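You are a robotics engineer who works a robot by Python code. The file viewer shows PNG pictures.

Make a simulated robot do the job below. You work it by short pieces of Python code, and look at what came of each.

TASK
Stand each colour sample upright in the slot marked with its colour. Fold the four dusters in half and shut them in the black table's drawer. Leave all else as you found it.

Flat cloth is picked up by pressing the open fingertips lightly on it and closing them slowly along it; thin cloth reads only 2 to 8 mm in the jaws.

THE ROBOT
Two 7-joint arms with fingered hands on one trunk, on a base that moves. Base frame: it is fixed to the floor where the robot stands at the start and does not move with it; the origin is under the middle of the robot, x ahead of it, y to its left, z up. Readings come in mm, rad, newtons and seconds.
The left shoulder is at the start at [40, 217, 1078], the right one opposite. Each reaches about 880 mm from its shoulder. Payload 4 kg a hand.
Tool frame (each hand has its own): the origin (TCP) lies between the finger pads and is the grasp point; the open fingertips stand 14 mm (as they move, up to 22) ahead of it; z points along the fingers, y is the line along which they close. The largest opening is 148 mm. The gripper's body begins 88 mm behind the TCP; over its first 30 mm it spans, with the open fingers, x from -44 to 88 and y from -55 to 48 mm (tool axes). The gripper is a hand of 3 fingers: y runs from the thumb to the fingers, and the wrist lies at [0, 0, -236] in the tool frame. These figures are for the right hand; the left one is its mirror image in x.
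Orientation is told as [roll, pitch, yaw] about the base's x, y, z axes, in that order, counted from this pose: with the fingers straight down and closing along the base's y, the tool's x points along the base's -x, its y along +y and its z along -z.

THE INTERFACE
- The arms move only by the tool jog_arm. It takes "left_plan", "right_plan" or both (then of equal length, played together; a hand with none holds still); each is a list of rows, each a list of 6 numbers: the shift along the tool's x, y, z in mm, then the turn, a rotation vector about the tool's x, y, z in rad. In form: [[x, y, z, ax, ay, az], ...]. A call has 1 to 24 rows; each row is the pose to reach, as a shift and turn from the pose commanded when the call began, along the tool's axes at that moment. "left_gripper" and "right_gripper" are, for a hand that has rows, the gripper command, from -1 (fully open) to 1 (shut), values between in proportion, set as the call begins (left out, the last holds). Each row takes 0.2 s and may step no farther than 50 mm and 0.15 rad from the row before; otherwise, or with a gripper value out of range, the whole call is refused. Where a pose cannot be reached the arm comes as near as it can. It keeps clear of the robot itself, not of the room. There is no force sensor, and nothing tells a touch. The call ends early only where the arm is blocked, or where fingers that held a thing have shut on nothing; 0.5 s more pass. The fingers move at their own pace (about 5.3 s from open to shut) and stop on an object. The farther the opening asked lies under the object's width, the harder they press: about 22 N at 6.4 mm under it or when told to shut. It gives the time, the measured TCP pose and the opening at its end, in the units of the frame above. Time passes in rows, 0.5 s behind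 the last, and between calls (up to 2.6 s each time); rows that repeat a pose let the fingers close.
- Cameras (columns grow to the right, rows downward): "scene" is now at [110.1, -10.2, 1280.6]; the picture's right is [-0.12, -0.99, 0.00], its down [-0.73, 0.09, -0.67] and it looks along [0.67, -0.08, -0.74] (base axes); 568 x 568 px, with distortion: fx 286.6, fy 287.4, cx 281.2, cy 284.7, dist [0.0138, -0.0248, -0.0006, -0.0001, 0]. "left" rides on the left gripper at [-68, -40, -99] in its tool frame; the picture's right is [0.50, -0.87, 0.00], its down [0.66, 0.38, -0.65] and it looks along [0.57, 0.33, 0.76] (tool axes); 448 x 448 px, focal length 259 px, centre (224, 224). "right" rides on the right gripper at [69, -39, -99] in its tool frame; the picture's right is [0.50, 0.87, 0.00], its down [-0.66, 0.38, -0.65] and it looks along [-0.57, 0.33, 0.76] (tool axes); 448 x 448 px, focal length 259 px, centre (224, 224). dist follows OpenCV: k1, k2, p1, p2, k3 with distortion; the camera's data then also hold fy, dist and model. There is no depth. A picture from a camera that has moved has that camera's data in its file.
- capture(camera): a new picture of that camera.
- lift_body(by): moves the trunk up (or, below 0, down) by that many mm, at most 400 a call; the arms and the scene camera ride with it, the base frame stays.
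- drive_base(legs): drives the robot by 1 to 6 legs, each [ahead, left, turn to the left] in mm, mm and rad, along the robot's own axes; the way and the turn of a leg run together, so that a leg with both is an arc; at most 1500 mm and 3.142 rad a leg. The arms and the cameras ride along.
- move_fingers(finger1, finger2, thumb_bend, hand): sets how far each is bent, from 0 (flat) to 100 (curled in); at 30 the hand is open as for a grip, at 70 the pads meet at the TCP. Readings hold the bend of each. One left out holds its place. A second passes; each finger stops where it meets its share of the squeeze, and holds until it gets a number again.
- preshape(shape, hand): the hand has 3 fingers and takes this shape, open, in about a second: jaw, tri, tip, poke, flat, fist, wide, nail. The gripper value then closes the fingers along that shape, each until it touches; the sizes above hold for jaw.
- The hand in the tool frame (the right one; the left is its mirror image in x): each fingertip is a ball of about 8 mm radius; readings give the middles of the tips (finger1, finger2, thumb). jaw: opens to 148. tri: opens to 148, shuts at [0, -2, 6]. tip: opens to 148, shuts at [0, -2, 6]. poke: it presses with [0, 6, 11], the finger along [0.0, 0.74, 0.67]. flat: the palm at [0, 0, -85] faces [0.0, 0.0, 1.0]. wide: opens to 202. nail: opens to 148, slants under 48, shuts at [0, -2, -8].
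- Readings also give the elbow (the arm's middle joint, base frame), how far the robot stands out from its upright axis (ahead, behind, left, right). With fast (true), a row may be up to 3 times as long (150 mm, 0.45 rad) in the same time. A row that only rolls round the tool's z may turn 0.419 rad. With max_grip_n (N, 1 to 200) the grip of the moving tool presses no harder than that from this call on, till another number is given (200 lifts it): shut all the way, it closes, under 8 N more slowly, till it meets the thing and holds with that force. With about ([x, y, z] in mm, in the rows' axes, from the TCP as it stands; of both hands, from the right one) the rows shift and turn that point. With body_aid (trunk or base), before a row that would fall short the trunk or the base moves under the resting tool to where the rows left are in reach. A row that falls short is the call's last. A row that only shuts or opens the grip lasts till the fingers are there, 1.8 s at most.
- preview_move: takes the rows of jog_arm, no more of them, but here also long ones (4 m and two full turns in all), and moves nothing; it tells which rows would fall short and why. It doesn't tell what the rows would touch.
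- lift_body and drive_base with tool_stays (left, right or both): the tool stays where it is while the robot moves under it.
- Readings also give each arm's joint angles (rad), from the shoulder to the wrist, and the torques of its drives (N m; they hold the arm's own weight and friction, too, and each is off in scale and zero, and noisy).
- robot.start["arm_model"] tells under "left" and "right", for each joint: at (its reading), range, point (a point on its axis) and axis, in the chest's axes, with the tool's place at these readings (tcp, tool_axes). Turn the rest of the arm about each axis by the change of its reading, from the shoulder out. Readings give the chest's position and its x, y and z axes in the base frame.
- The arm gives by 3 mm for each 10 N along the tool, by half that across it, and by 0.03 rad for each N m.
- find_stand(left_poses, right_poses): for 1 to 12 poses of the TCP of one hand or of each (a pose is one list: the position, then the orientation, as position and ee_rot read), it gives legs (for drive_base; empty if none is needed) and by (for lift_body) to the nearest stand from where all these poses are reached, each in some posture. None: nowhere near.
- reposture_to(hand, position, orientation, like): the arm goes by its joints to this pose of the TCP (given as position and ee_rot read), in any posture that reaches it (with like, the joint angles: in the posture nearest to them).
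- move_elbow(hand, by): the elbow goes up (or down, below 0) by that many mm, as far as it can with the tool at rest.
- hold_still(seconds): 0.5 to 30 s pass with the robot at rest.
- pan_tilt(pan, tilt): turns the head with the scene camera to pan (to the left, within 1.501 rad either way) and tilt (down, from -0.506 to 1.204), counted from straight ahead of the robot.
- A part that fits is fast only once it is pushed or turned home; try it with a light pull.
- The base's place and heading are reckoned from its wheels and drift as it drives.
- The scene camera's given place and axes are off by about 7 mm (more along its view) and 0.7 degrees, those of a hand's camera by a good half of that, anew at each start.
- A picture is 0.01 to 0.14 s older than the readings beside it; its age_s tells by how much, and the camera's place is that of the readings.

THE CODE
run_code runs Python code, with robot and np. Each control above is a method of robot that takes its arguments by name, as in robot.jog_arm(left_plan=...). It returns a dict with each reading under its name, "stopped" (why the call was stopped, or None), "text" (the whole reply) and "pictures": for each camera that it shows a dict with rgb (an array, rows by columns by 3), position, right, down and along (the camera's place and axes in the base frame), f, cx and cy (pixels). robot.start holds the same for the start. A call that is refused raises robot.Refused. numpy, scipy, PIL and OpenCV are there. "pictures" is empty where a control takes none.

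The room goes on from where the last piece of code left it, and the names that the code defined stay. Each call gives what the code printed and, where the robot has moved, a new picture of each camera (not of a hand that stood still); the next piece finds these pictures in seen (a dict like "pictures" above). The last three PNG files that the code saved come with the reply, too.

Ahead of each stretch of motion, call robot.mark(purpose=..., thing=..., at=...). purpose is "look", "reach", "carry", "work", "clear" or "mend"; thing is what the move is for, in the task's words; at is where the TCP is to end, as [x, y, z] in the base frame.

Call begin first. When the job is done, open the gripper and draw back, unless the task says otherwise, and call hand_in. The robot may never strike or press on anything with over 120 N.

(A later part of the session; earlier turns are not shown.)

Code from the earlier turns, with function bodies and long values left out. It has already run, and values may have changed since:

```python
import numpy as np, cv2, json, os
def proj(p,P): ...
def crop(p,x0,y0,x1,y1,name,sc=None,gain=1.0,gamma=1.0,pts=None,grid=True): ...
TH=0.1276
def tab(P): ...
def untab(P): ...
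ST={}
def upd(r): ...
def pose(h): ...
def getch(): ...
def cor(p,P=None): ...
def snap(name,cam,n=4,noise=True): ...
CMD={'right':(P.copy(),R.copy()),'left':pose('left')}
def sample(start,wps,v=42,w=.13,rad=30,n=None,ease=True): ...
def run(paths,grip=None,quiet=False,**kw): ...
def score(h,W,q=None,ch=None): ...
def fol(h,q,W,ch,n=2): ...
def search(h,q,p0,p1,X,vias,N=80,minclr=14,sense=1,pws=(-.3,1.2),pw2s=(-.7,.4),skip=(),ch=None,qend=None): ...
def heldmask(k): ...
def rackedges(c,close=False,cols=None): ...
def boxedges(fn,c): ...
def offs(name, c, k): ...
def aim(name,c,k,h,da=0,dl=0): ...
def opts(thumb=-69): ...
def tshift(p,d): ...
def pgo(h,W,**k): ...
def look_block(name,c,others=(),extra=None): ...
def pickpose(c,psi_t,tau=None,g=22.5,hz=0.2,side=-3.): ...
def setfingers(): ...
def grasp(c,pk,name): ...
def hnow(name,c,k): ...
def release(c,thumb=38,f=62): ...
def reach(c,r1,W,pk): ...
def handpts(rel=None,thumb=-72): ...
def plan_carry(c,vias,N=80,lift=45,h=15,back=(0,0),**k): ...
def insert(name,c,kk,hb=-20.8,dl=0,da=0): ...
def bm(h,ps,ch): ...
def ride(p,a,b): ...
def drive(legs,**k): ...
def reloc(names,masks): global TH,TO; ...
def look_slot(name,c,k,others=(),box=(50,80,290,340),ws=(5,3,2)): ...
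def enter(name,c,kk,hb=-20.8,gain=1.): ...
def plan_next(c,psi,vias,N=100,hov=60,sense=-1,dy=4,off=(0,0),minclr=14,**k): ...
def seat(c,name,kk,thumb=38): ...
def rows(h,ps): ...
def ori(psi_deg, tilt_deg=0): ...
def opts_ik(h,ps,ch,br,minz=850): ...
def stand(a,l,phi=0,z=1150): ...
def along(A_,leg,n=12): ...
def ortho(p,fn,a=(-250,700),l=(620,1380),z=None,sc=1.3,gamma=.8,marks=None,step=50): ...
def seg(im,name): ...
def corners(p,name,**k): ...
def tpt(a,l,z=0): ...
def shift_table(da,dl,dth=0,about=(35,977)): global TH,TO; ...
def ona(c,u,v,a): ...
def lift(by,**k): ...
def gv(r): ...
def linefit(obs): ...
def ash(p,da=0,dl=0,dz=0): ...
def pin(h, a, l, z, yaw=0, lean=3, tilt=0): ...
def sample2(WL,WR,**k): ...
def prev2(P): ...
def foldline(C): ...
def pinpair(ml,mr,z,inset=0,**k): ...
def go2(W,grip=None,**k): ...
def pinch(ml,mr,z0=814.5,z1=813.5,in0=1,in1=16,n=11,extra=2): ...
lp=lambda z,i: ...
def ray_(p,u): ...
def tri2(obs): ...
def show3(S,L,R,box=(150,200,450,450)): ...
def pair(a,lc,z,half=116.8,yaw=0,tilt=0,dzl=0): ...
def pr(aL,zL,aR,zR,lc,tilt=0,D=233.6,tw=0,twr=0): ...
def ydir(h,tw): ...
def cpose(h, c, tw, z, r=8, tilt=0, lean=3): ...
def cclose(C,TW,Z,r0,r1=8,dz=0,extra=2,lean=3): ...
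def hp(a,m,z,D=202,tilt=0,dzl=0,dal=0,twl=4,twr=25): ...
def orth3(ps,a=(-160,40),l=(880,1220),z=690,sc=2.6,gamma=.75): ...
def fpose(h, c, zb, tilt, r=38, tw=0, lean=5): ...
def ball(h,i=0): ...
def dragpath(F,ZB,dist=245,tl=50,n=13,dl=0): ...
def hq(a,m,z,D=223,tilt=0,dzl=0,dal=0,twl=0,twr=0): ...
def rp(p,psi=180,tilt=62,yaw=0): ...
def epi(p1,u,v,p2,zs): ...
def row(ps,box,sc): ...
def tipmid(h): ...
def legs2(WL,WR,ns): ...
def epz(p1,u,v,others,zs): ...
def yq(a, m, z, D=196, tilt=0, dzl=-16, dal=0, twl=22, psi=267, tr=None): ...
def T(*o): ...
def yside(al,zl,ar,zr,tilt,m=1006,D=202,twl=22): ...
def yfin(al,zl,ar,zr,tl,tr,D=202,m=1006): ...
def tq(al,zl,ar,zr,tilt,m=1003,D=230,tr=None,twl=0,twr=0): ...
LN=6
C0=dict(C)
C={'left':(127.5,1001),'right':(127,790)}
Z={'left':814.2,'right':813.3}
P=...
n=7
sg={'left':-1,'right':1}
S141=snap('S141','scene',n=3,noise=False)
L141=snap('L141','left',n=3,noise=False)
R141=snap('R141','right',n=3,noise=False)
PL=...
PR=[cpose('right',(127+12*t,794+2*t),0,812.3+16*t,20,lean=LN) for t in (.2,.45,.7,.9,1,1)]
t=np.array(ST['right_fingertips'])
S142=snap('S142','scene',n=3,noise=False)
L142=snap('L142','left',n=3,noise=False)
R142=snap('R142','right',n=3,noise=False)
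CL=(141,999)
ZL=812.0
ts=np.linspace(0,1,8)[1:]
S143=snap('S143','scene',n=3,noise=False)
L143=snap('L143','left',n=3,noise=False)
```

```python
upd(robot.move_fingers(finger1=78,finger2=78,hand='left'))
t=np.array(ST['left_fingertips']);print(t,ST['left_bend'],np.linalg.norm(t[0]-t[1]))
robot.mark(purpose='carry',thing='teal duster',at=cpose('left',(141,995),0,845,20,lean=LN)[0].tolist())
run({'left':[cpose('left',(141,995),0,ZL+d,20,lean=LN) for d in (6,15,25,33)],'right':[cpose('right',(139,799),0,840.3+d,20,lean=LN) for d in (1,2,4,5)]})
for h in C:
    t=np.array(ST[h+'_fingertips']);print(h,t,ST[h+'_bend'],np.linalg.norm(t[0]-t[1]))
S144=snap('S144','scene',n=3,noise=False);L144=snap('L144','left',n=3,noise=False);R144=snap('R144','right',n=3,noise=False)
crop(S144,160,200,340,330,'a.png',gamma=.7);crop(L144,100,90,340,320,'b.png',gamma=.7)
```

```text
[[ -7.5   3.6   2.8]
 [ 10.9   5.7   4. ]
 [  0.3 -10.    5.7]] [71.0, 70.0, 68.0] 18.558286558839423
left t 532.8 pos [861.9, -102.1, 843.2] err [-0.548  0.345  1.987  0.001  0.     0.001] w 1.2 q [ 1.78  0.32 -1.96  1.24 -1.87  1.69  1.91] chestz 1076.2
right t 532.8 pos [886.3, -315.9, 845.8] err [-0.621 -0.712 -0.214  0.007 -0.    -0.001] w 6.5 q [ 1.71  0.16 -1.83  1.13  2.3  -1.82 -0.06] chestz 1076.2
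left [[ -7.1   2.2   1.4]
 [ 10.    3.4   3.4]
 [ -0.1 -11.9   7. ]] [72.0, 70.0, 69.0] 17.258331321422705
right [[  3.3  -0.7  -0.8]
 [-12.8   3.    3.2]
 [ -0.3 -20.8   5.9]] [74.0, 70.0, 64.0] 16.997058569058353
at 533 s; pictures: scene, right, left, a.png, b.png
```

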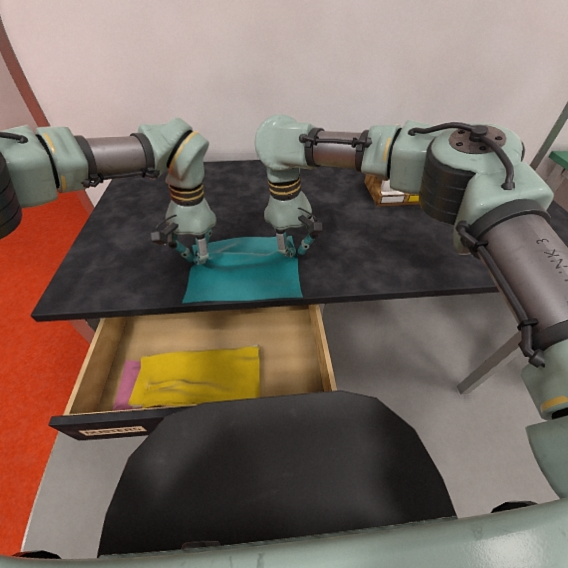

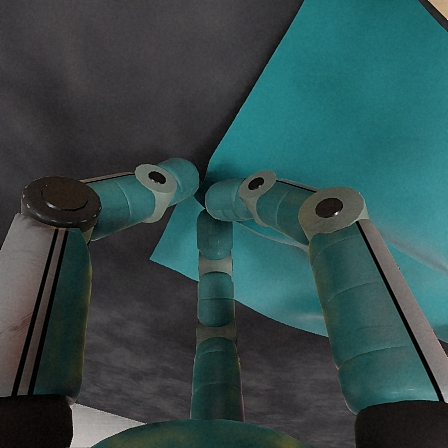

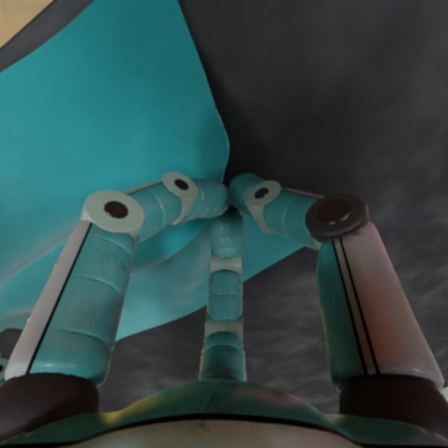

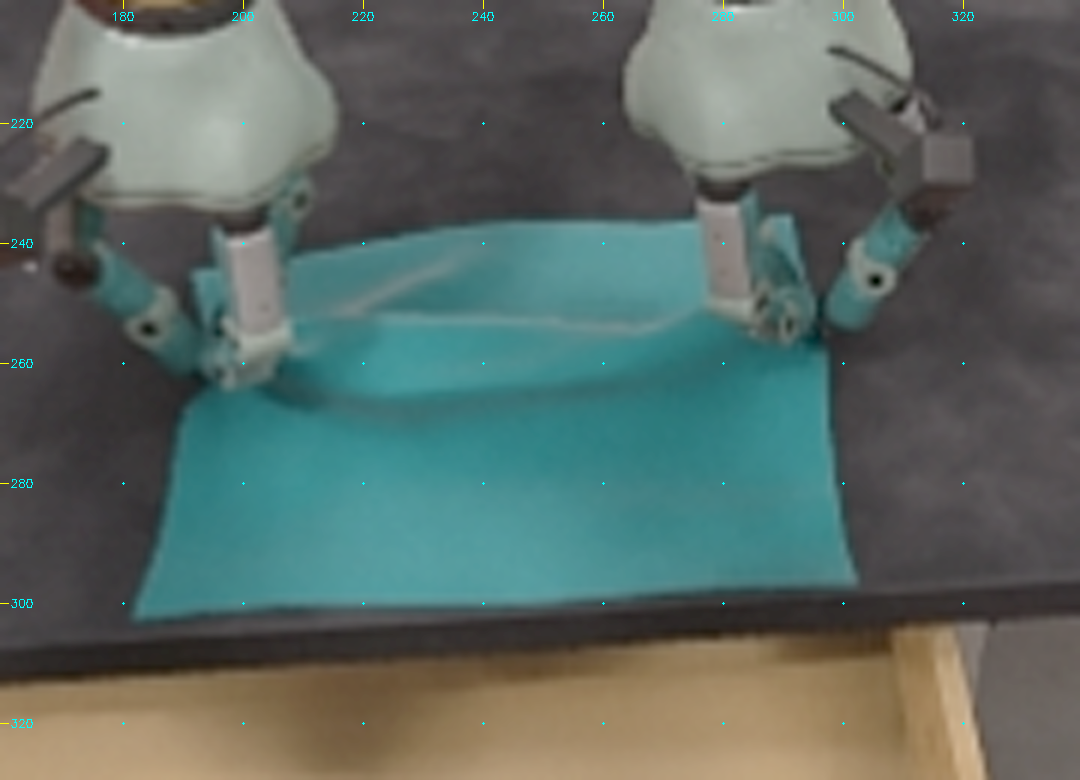

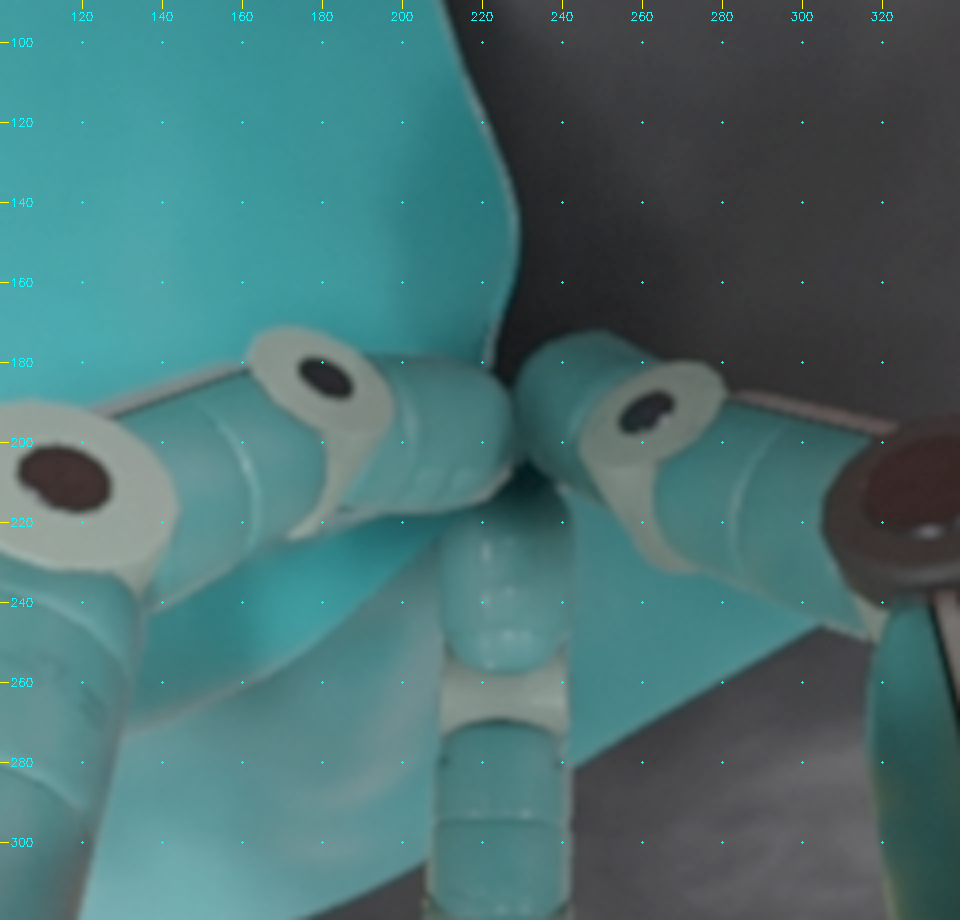

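```python
OFF={h:np.array(ST[h+'_fingertips'])[:2].mean(0) for h in C}
pp={h:tab(CMD[h][0]+CMD[h][1]@OFF[h]) for h in C};print(pp,np.linalg.norm(pp['left']-pp['right']))
def mq(a,z,tilt,m=1003,D=213,dzl=0,dal=0,lean=5):
    hl=np.sqrt(D**2-dal**2-dzl**2)/2;o={}
    for h,p in (('left',(a+dal/2,m+hl,z+dzl)),('right',(a-dal/2,m-hl,z))):
        P_,R_=pin(h,*p,0,lean=lean,tilt=tilt);o[h]=(P_-R_@OFF[h],R_)
    return o
m0=(pp['left'][1]+pp['right'][1])/2
WD=[mq(132,925,0,m=m0,D=210),mq(70,960,0,m=925),mq(-30,945,-3,m=985),mq(-122,880,-6,m=1003)]
PD=legs2([w['left'] for w in WD],[w['right'] for w in WD],[3.5,3.3,4,4.5])
for h in PD:
    W=[CMD[h]]+PD[h];print(h,len(W),max(np.linalg.norm(W[i+1][0]-W[i][0]) for i in range(len(W)-1)))
if prev2(PD):
    robot.mark(purpose='carry',thing='teal duster',at=WD[-1]['left'][0].tolist())
    run(PD)
    for h in C:
        t=np.array(ST[h+'_fingertips']);print(h,ST[h+'_bend'],np.linalg.norm(t[0]-t[1]))
```

```text
{'left': array([ 142.45 , 1001.784,  842.533]), 'right': array([143.75 , 790.7  , 844.199])} 211.09461393446904
left 17 32.3783063746442
right 17 32.511812758087935
left t 537.0 pos [586.8, -25.4, 882.0] err [-0.51  -0.448  0.872  0.002 -0.007  0.003] w 1.2 q [ 2.02  0.93 -1.98  2.33 -1.87  1.77  2.33] chestz 1076.8
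right t 537.0 pos [609.4, -240.9, 881.5] err [-0.04   0.503  0.24   0.005  0.001  0.   ] w 6.5 q [ 1.96  0.04 -1.84  1.94  2.43 -1.51  0.62] chestz 1076.8
left [72.0, 70.0, 69.0] 17.258331321422705
right [74.0, 70.0, 64.0] 16.997058569058353
at 537 s; pictures: scene, right, left
```

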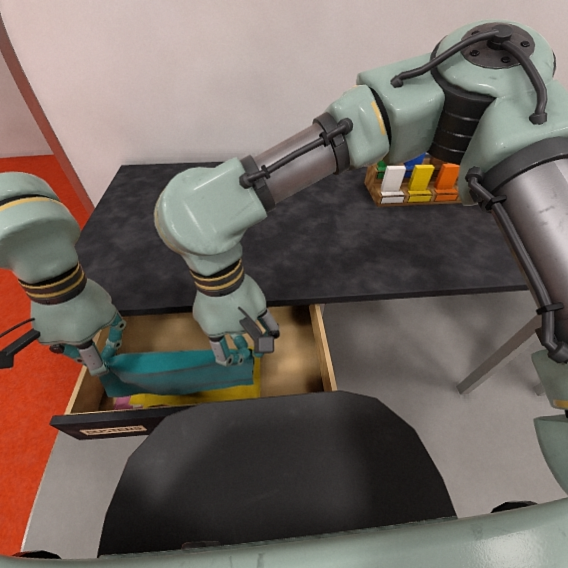

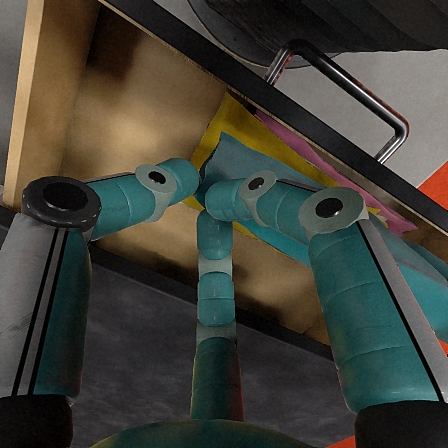

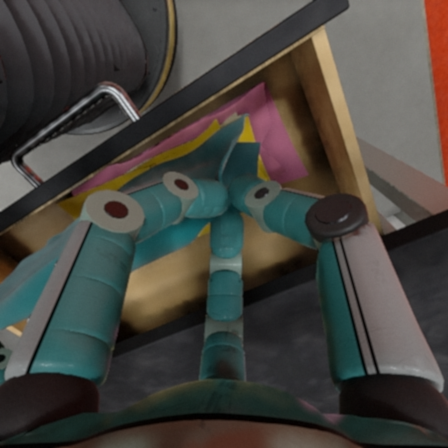

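```python
S145=snap('S145','scene',n=4,noise=False);L145=snap('L145','left',n=3,noise=False);R145=snap('R145','right',n=3,noise=False)
crop(S145,70,300,290,430,'a.png',gamma=.8,gain=1.3);crop(R145,130,30,448,330,'b.png',gamma=.8,gain=1.3);crop(L145,0,40,320,340,'c.png',gamma=.8,gain=1.3)
```

```text
at 538 s; pictures: a.png, b.png, c.png
```

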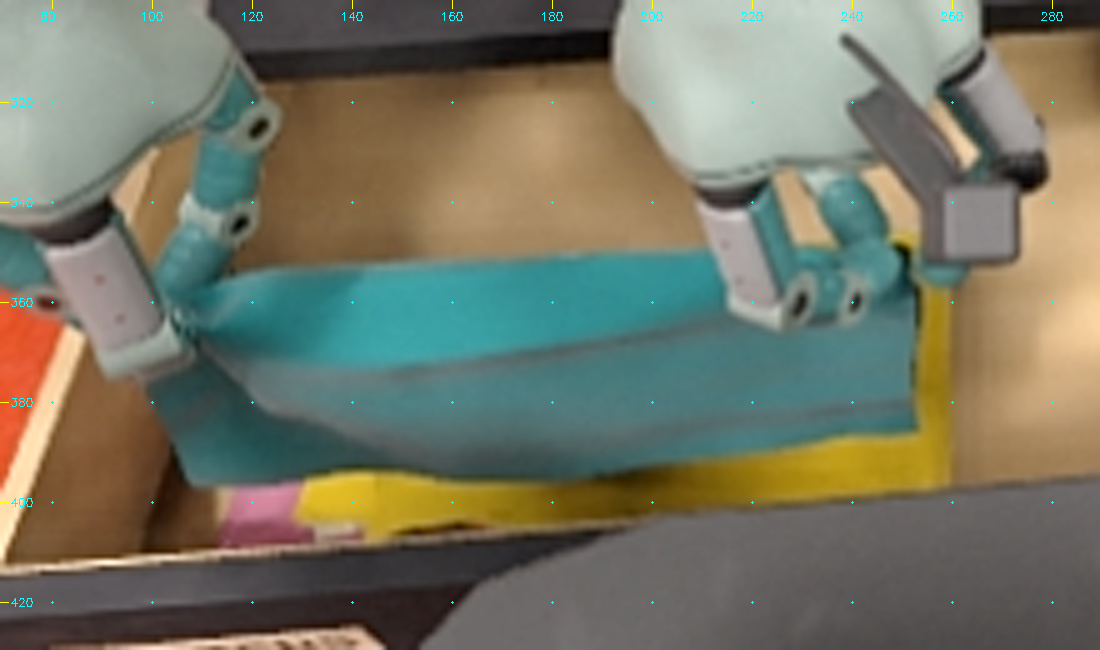

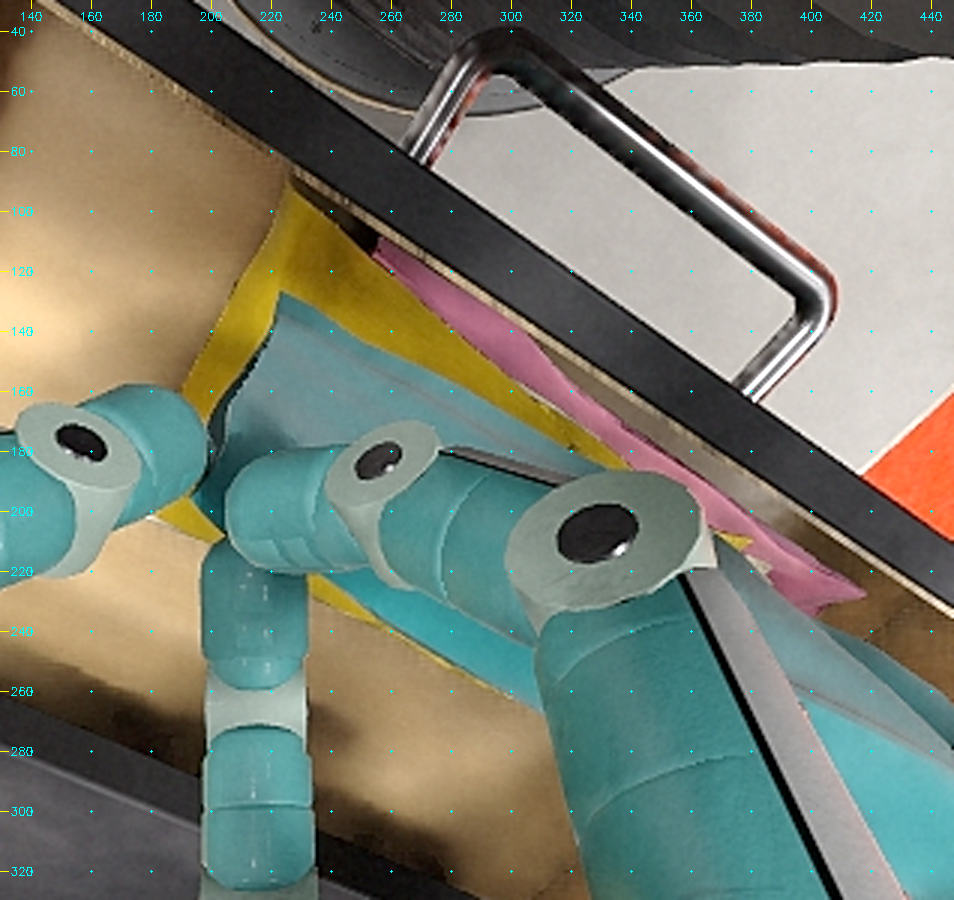

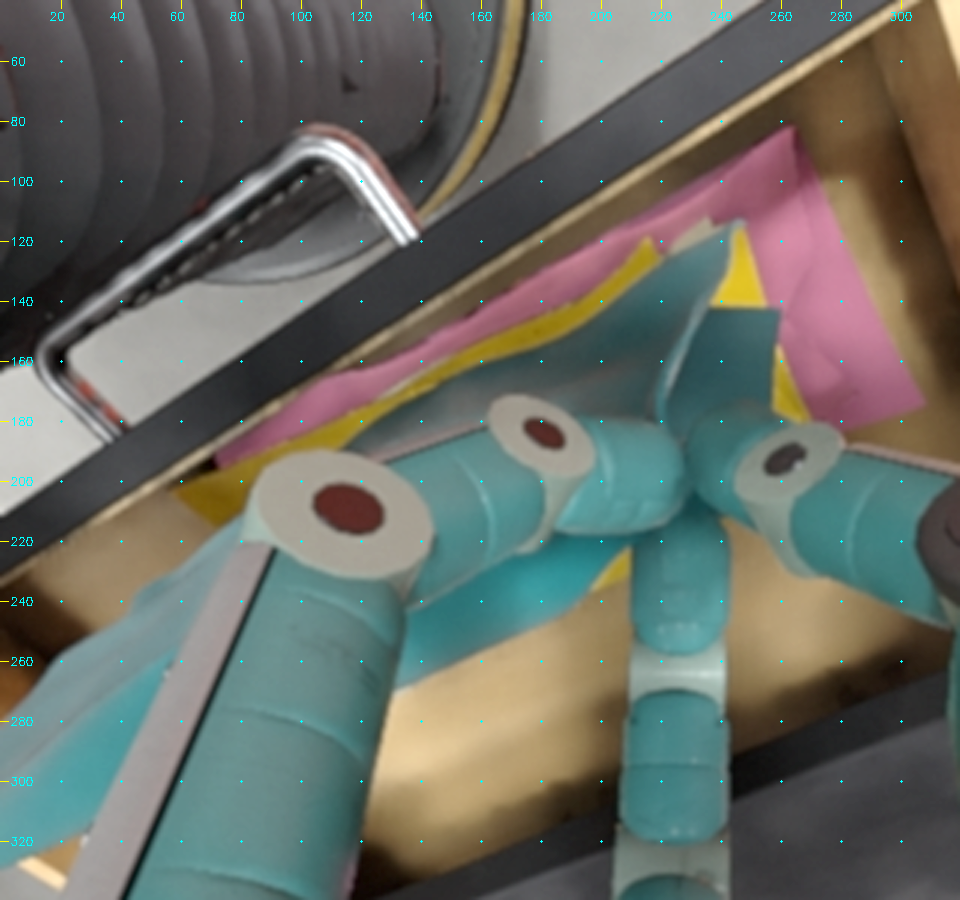

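```python
T((S145,108,396.5),(L145,246,112))
T((S145,253,386),(R145,223,127))
T((S145,175,395),(L145,140,170))
epz(L145,260,142,[S145],[735,745,755,765,775])
crop(R145,180,100,280,220,'a.png',gamma=.7,gain=1.5)
print({h:tab(pose(h)[0]+pose(h)[1]@OFF[h]) for h in C})
```

```text
[-136. 1145.  772.] [array([-0.2,  0.4]), array([0.1, 1. ])]
[-131.  889.  753.] [array([0.1, 0. ]), array([0.2, 0.2])]
[-137. 1034.  753.] [array([-0.4,  1.2]), array([0.7, 2.1])]
735 [ -99. 1145.  735.] [array([123., 385.])]
745 [-102. 1145.  745.] [array([120., 384.])]
755 [-105. 1145.  755.] [array([117., 384.])]
765 [-108. 1145.  765.] [array([114., 383.])]
775 [-111. 1145.  775.] [array([112., 383.])]
{'left': array([-122.619, 1110.025,  879.215]), 'right': array([-121.992,  896.972,  879.704])}
at 538 s; pictures: a.png
```

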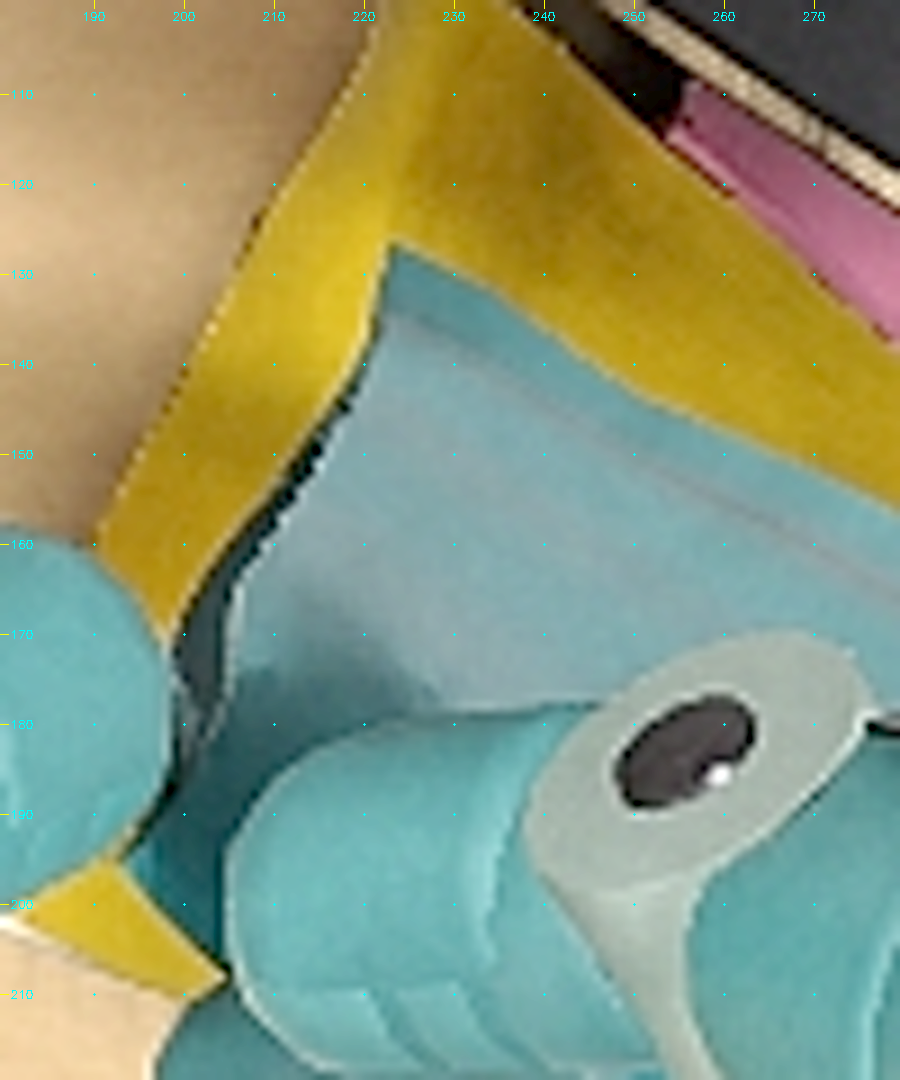

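```python
WE=[mq(-141,846,-8,dzl=-9),mq(-141,830,-8,dzl=-9),mq(-131,816,-6,dzl=-9),mq(-103,794,1,dzl=-8),mq(-66,766,11,dzl=-6,dal=-3),mq(-39,743,18,dzl=-2,dal=-6),mq(-29,732,21,dzl=0,dal=-8)]
PE=legs2([w['left'] for w in WE],[w['right'] for w in WE],[2.4,1.2,1.3,2,2.5,2,1.4])
for h in PE:
    W=[CMD[h]]+PE[h];print(h,len(W),max(np.linalg.norm(W[i+1][0]-W[i][0]) for i in range(len(W)-1)),score(h,PE[h]))
if prev2(PE):
    robot.mark(purpose='carry',thing='teal duster',at=WE[-1]['left'][0].tolist())
    run(PE)
    S146=snap('S146','scene',n=4,noise=False);L146=snap('L146','left',n=3,noise=False);R146=snap('R146','right',n=3,noise=False)
    crop(S146,90,300,290,420,'a.png',gamma=.8,gain=1.3);crop(R146,130,0,448,330,'b.png',gamma=.8,gain=1.5);crop(L146,0,0,320,330,'c.png',gamma=.8,gain=1.3)
```

```text
left 14 21.70233449967311 {'err': np.float64(0.1), 'q2max': np.float64(0.93), 'marg': np.float64(0.11), 'q6': (np.float64(1.49), np.float64(1.75)), 'end': array([ 1.62,  0.88, -2.14,  2.31, -2.75,  1.49,  2.79]), 'elbz': 1073}
right 14 20.804305712895992 {'err': np.float64(0.1), 'q2max': np.float64(0.04), 'marg': np.float64(0.33), 'q6': (np.float64(-1.5), np.float64(-1.42)), 'end': array([ 1.7 , -0.07, -2.15,  1.9 ,  1.6 , -1.45,  0.97]), 'elbz': 1108}
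left t 540.7 pos [673.8, -14.9, 733.2] err [-1.041 -0.789  0.464  0.001  0.002  0.001] w 1.0 q [ 1.58  0.9  -2.09  2.33 -2.78  1.54  2.75] chestz 1076.9
right t 540.7 pos [706.1, -230.0, 731.5] err [-0.587 -0.085  0.242 -0.    -0.003  0.001] w 6.2 q [ 1.71 -0.08 -2.15  1.91  1.6  -1.45  0.99] chestz 1076.9
at 541 s; pictures: scene, right, left, a.png, b.png, c.png
```

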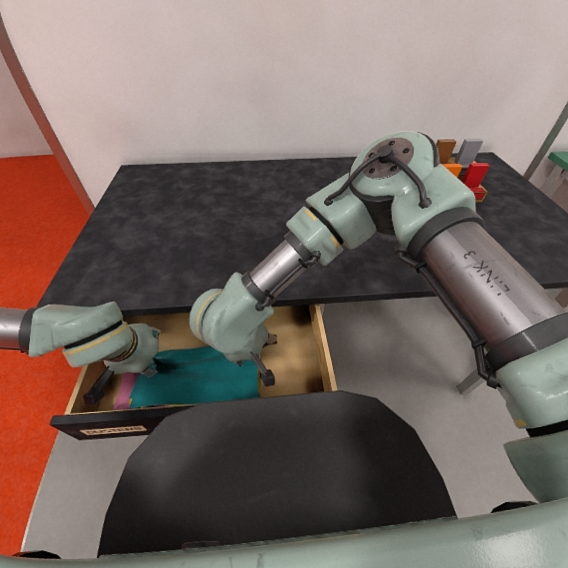

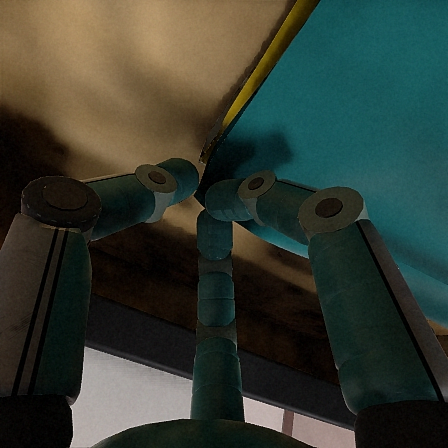

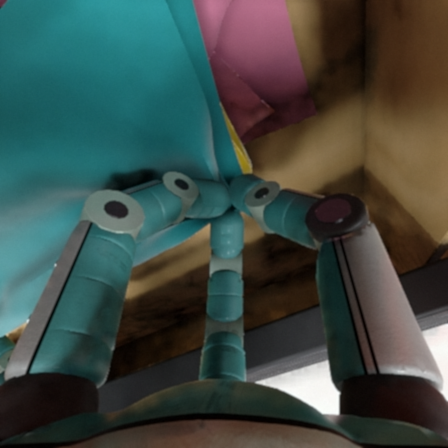

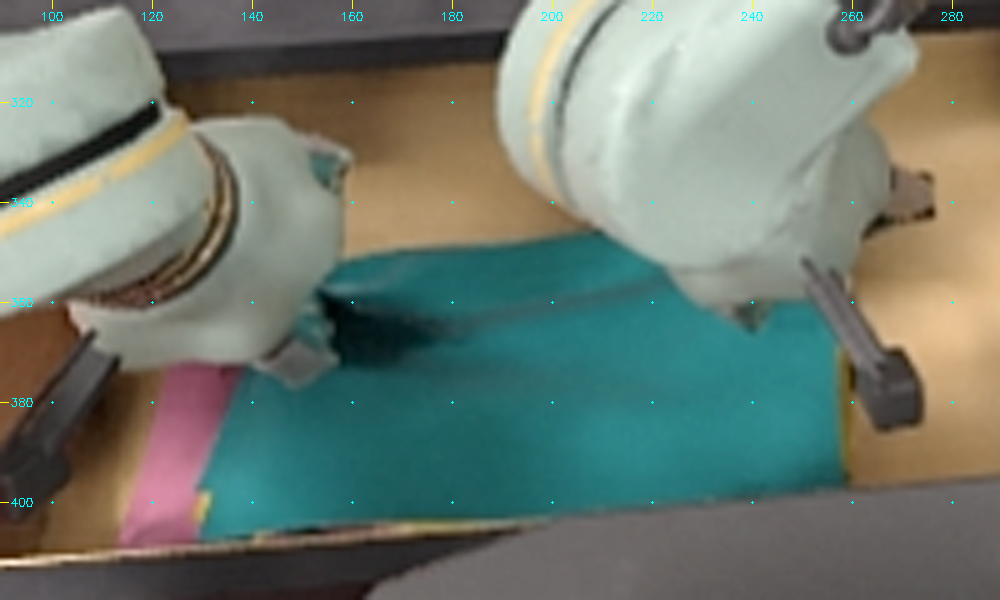

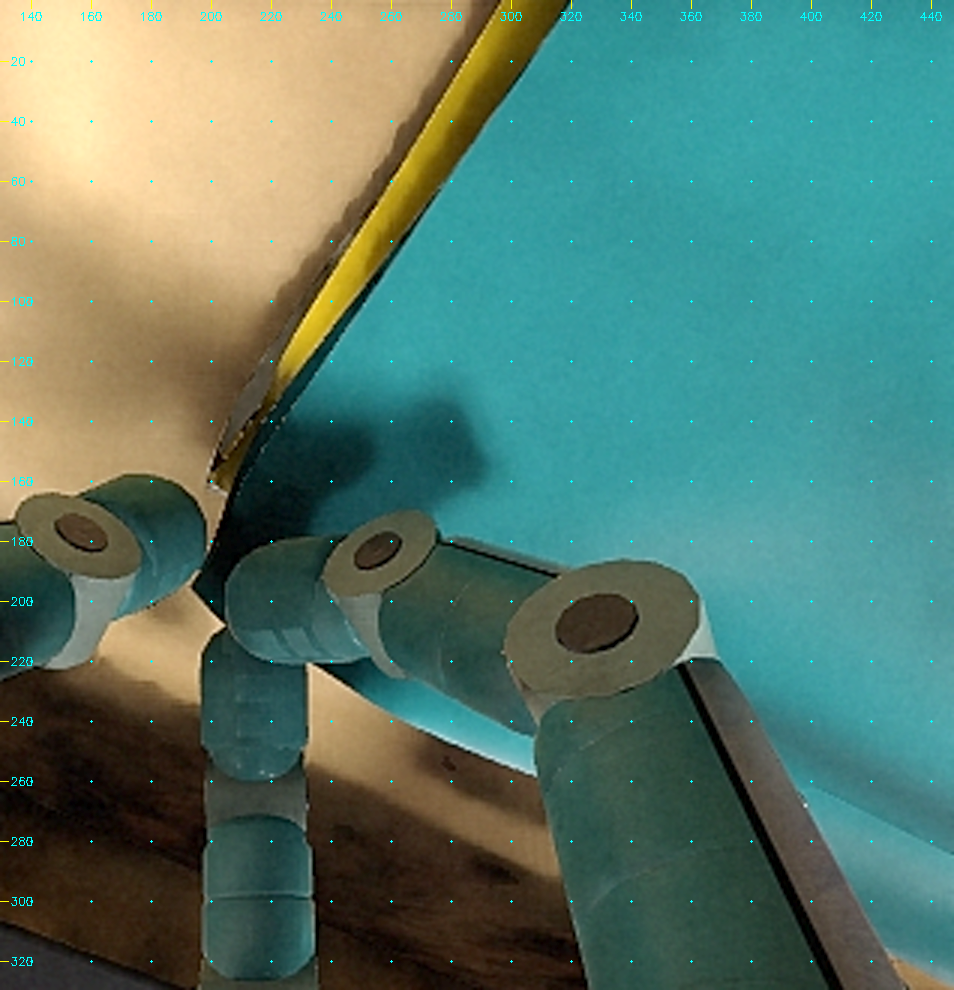

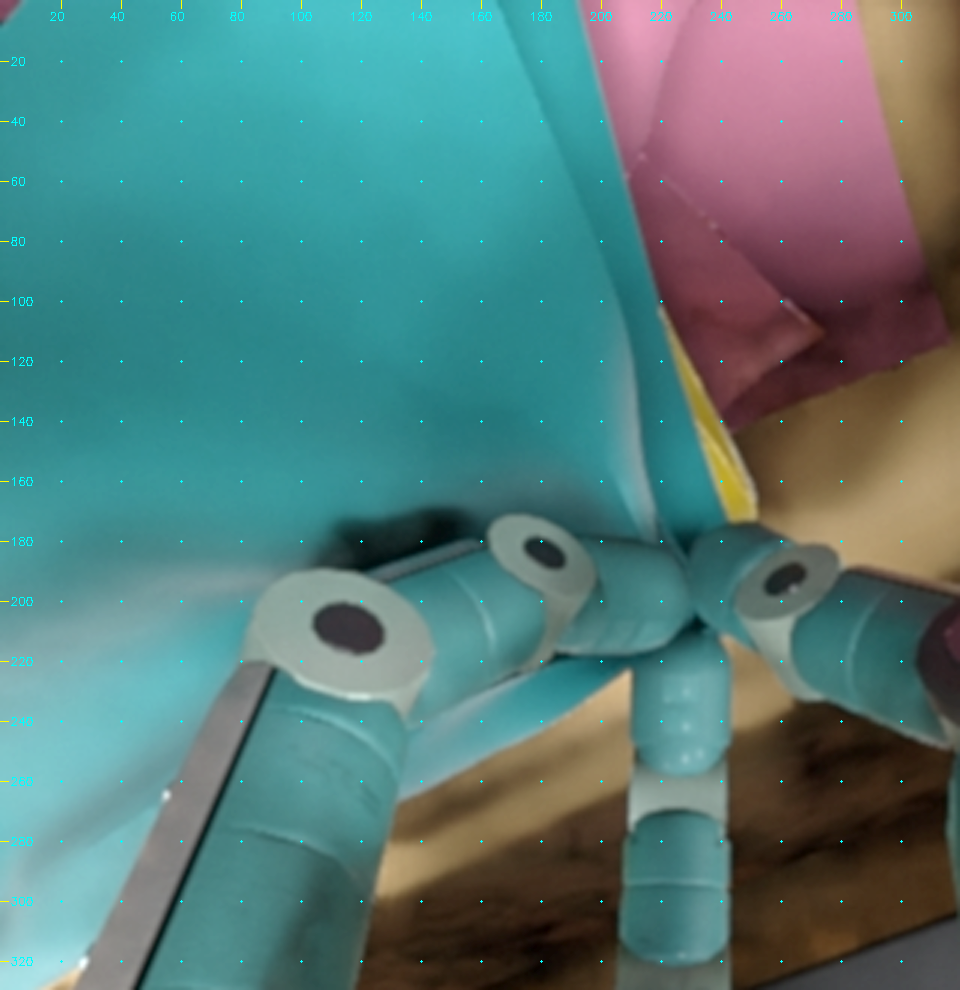

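```python
W=[mq(-28,733+d,21,dal=-6,D=213+d*.8) for d in (.5,1.5,3,5,8)]+[mq(-29,753,19,dal=-4,D=220),mq(-36,778,14,D=220),mq(-55,805,7,D=220),mq(-72,824,0,D=220),mq(-80,830,-4,D=220)]
robot.mark(purpose='clear',thing='teal duster',at=W[-1]['left'][0].tolist())
P={h:[w[h] for w in W] for h in C}
if prev2(P):
    run(P,grip={'left':gv(26),'right':gv(26)})
    S147=snap('S147','scene',n=4,noise=False);L147=snap('L147','left',n=3,noise=False);R147=snap('R147','right',n=3,noise=False)
    crop(S147,90,300,290,420,'a.png',gamma=.8,gain=1.3);crop(R147,130,0,448,330,'b.png',gamma=.8,gain=1.5);crop(L147,0,0,320,330,'c.png',gamma=.8,gain=1.3)
```

```text
left t 543.3 pos [627.9, -17.5, 832.3] err [-0.723 -0.008  0.484  0.006  0.002  0.002] w 36.7 q [ 1.86  0.9  -1.98  2.22 -2.03  1.72  2.31] chestz 1076.6
right t 543.3 pos [651.7, -239.4, 831.5] err [-0.262  0.518  0.061  0.005 -0.002  0.001] w 35.8 q [ 1.86  0.04 -1.93  1.85  2.28 -1.48  0.55] chestz 1076.6
at 543 s; pictures: scene, right, left, a.png, b.png, c.png
```

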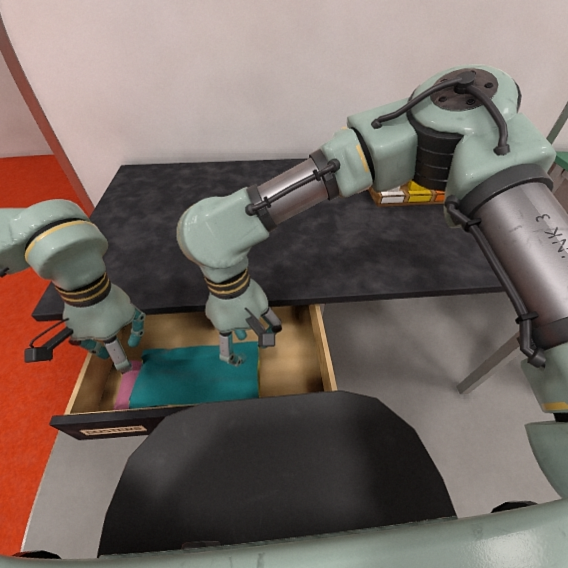

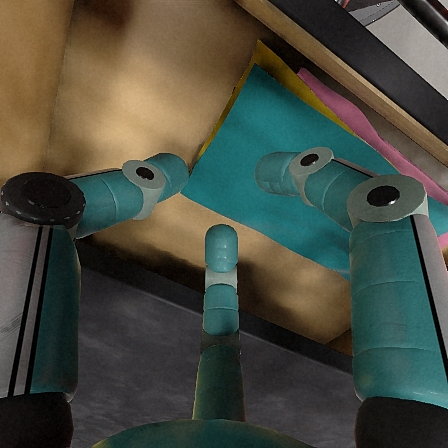

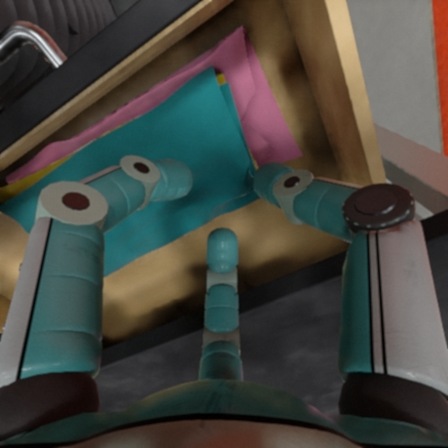

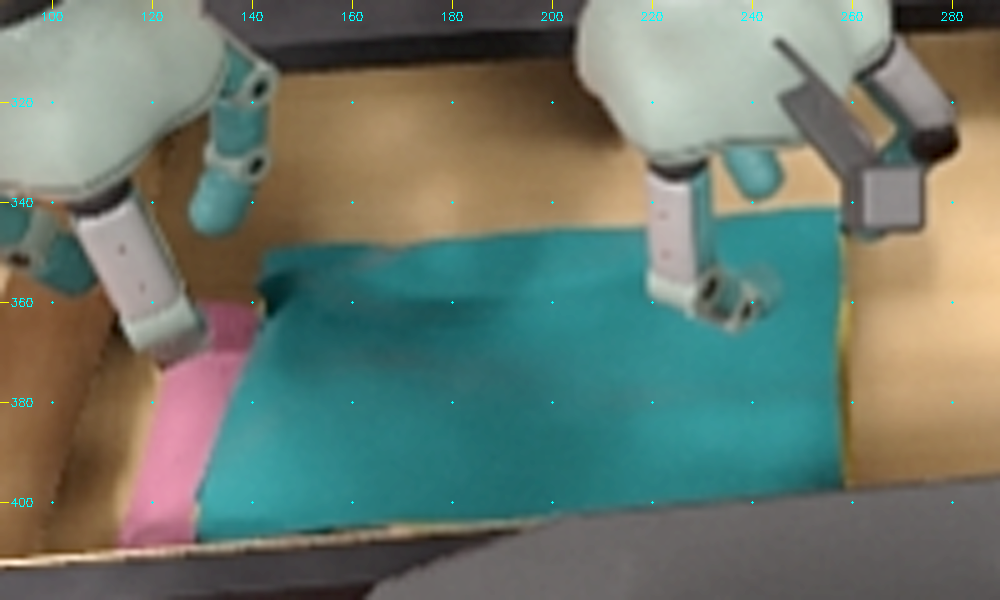

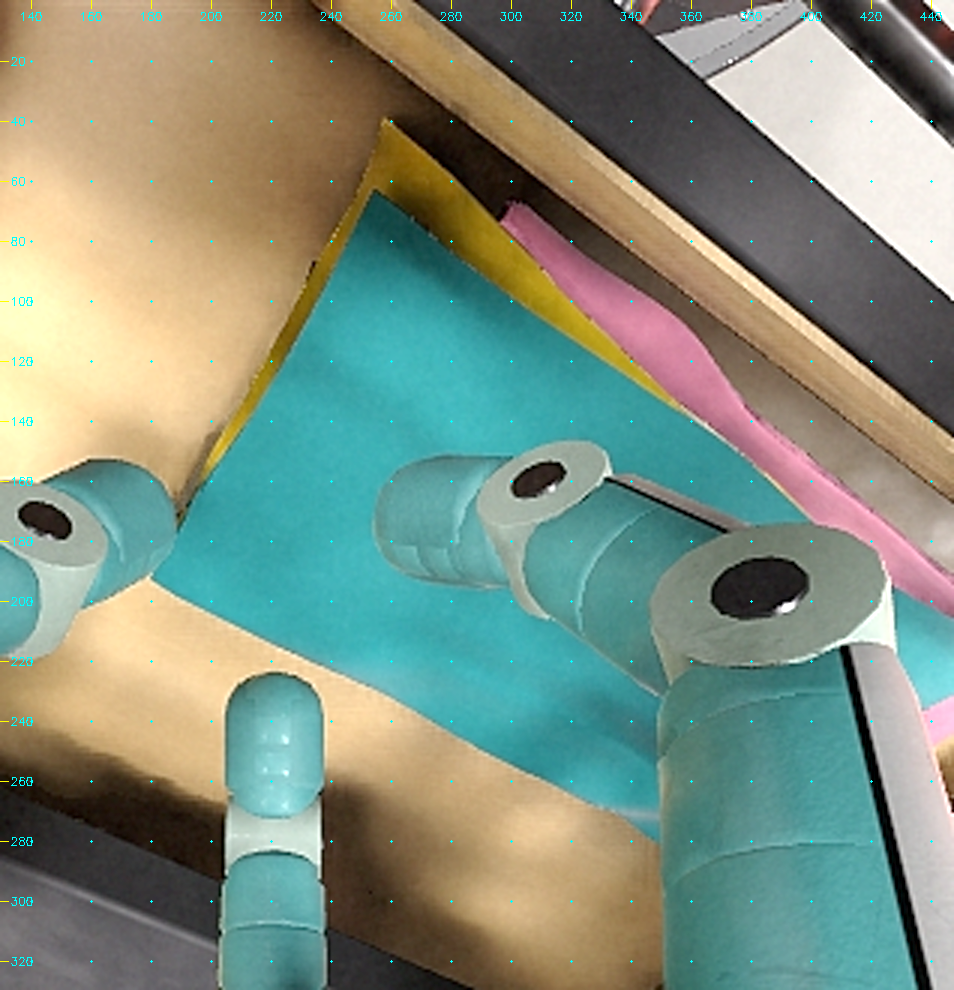

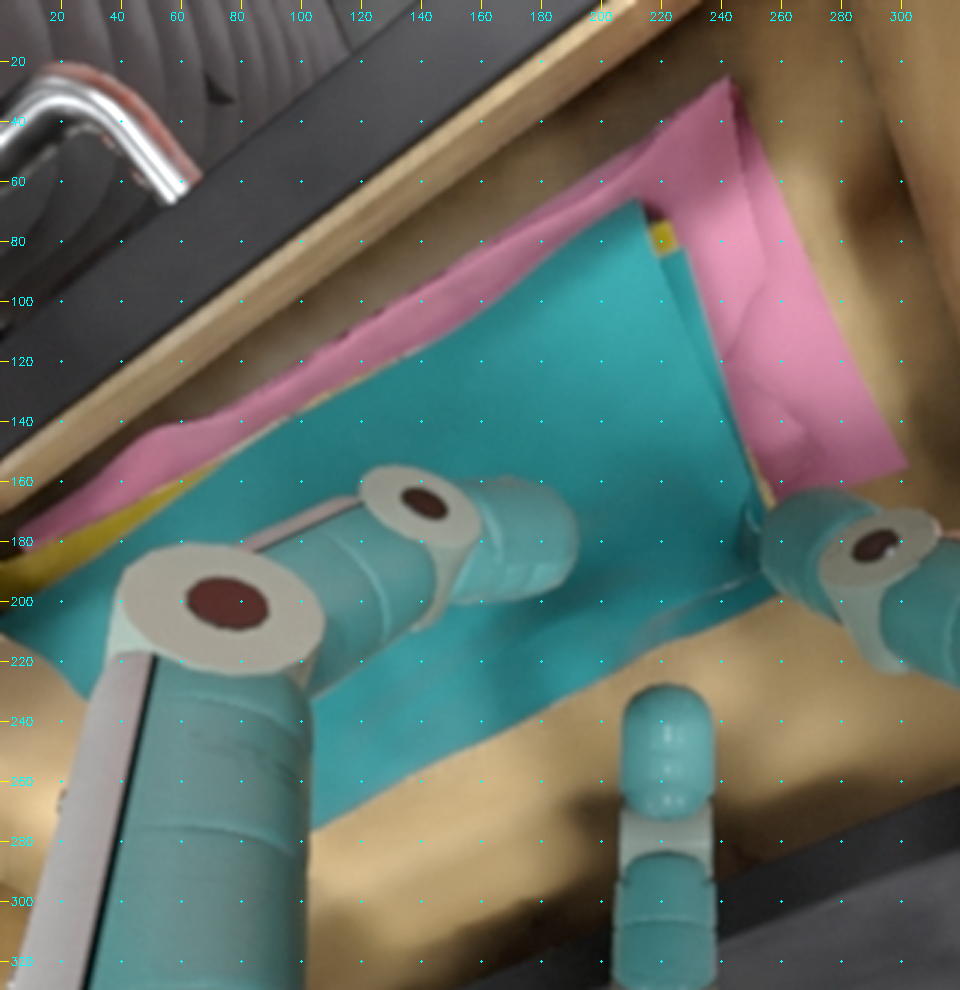

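```python
T((S147,257.5,341),(R147,180,192))
T((S147,128.5,408),(L147,211,66))
T((S147,141.5,357),(L147,249,168))
print(ST['robot x, y, heading'],TH)
fs=robot.find_stand
ch=getch();print(ch if not hasattr(ch,'shape') else np.round(ch))
```

```text
[-19. 879. 725.] [array([-0., -0.]), array([ 0., -0.])]
[-130. 1141.  694.] [array([ 0.1, -0.1]), array([ 0. , -0.2])]
[ -41. 1128.  721.] [array([-0.8,  3.1]), array([2. , 6.9])]
[283.9, -321.0, 0.116] 0.11749614286843528
(array([ 290.2, -318.6, 1076.6]), array([[ 0.993, -0.12 ,  0.004],
       [ 0.12 ,  0.993,  0.002],
       [-0.004, -0.002,  1.   ]]))
at 543 s; pictures: none, as the robot has not moved
```

```python
robot.mark(purpose='reach',thing="black table's drawer",at=untab([-320,893,831]).tolist())
r=drive([[-240,0,0]]);print(r.get('stopped'))
r=upd(robot.preshape(shape='fist',hand='right'));print(ST['right_fingertips'],ST['right_bend'])
S148=snap('S148','scene',n=4,noise=False);R148=snap('R148','right',n=2,noise=False);L148=snap('L148','left',n=2,noise=False)
pts=[untab(p) for p in ([-175.5,723,770],[-175.5,1233,770],[35,700,800.4],[35,1343,800.4],[-213.7,909,720.6],[-213.7,1049,720.6],[-175.5,845,708])]
crop(S148,110,200,380,400,'a.png',gamma=.7,pts=[proj(cor(S148),p) for p in pts])
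print([tab(pose(h)[0]) for h in C])
```

```text
robot [46.1, -349.7, 0.115] t 545.5
None
[[-15.6, -9.2, -18.1], [14.2, -20.0, -36.9], [-0.6, 35.9, -39.2]] [87.0, 97.0, 100.0]
[array([-322.022, 1112.644,  832.2  ]), array([-325.229,  889.28 ,  831.2  ])]
at 547 s; pictures: scene, right, left, a.png
```

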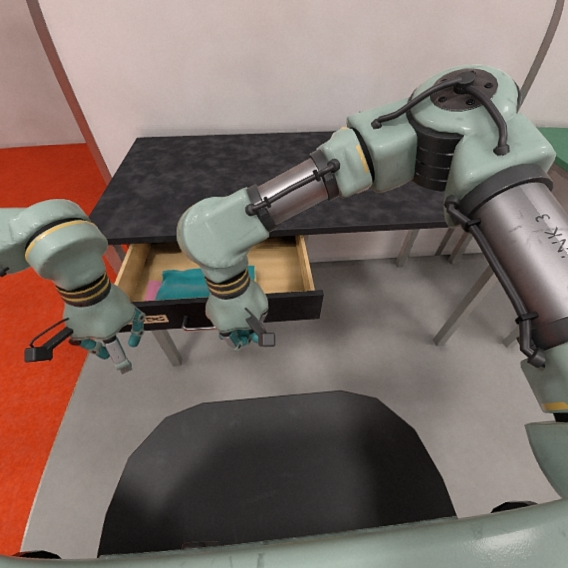

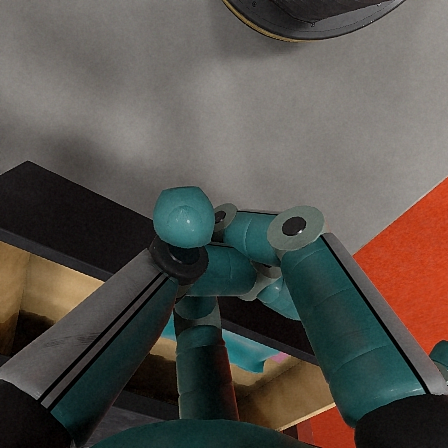

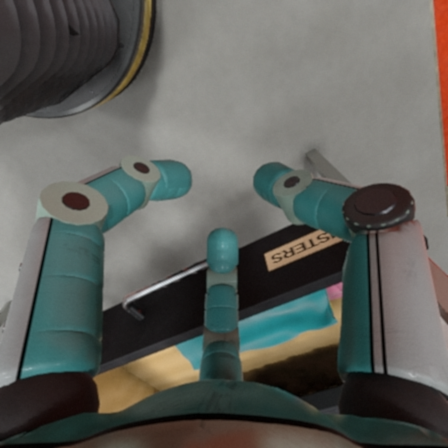

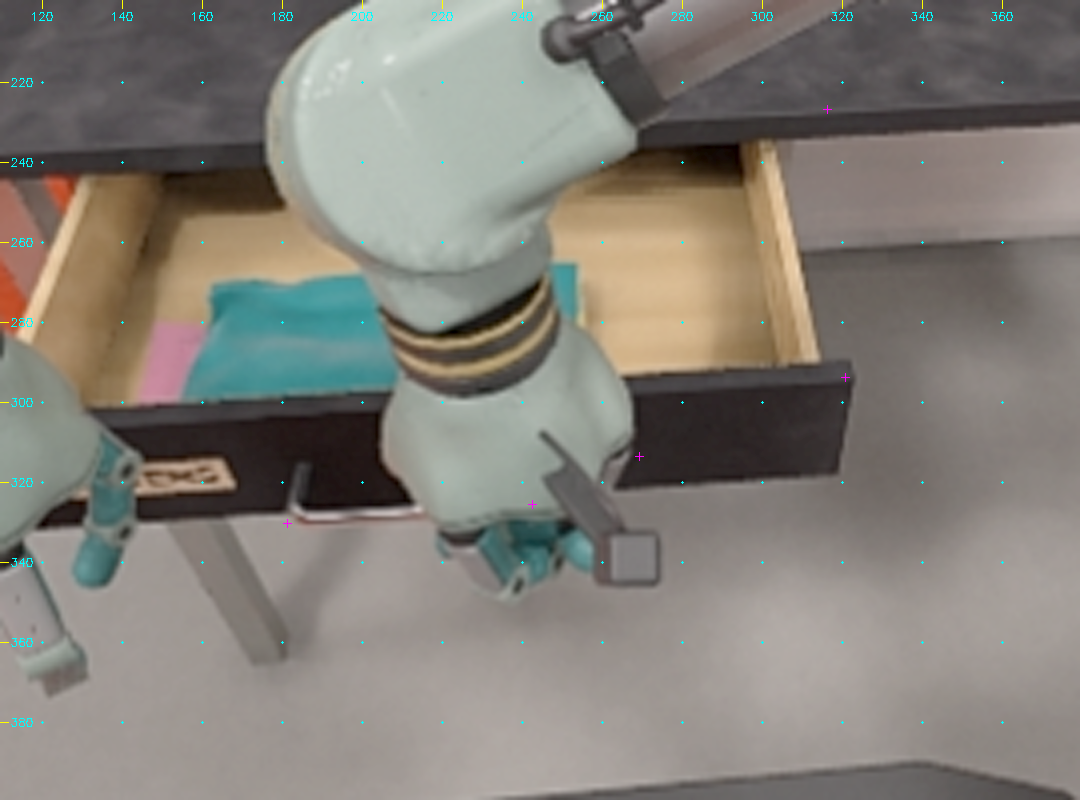

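```python
PA=sample(CMD['right'],[rp([-292,862,768],tilt=42),rp([-235,845,716],tilt=74),rp([-190,845,712],tilt=78)],v=30,rad=50)
xs=[-178,-164,-144,-120,-95,-70,-45,-22,-2,14,26,34,40,44,45]
PB=[rp([x,845,712],tilt=78) for x in xs]
print(len(PA),score('right',PA+PB),prev2({'right':PA+PB}))
```

```text
13 {'err': np.float64(0.1), 'q2max': np.float64(0.04), 'marg': np.float64(0.06), 'q6': (np.float64(-2.58), np.float64(-1.2)), 'end': array([ 1.31, -0.13, -2.51,  0.9 ,  0.42, -1.2 ,  1.21]), 'elbz': 962} True
at 547 s; pictures: scene
```

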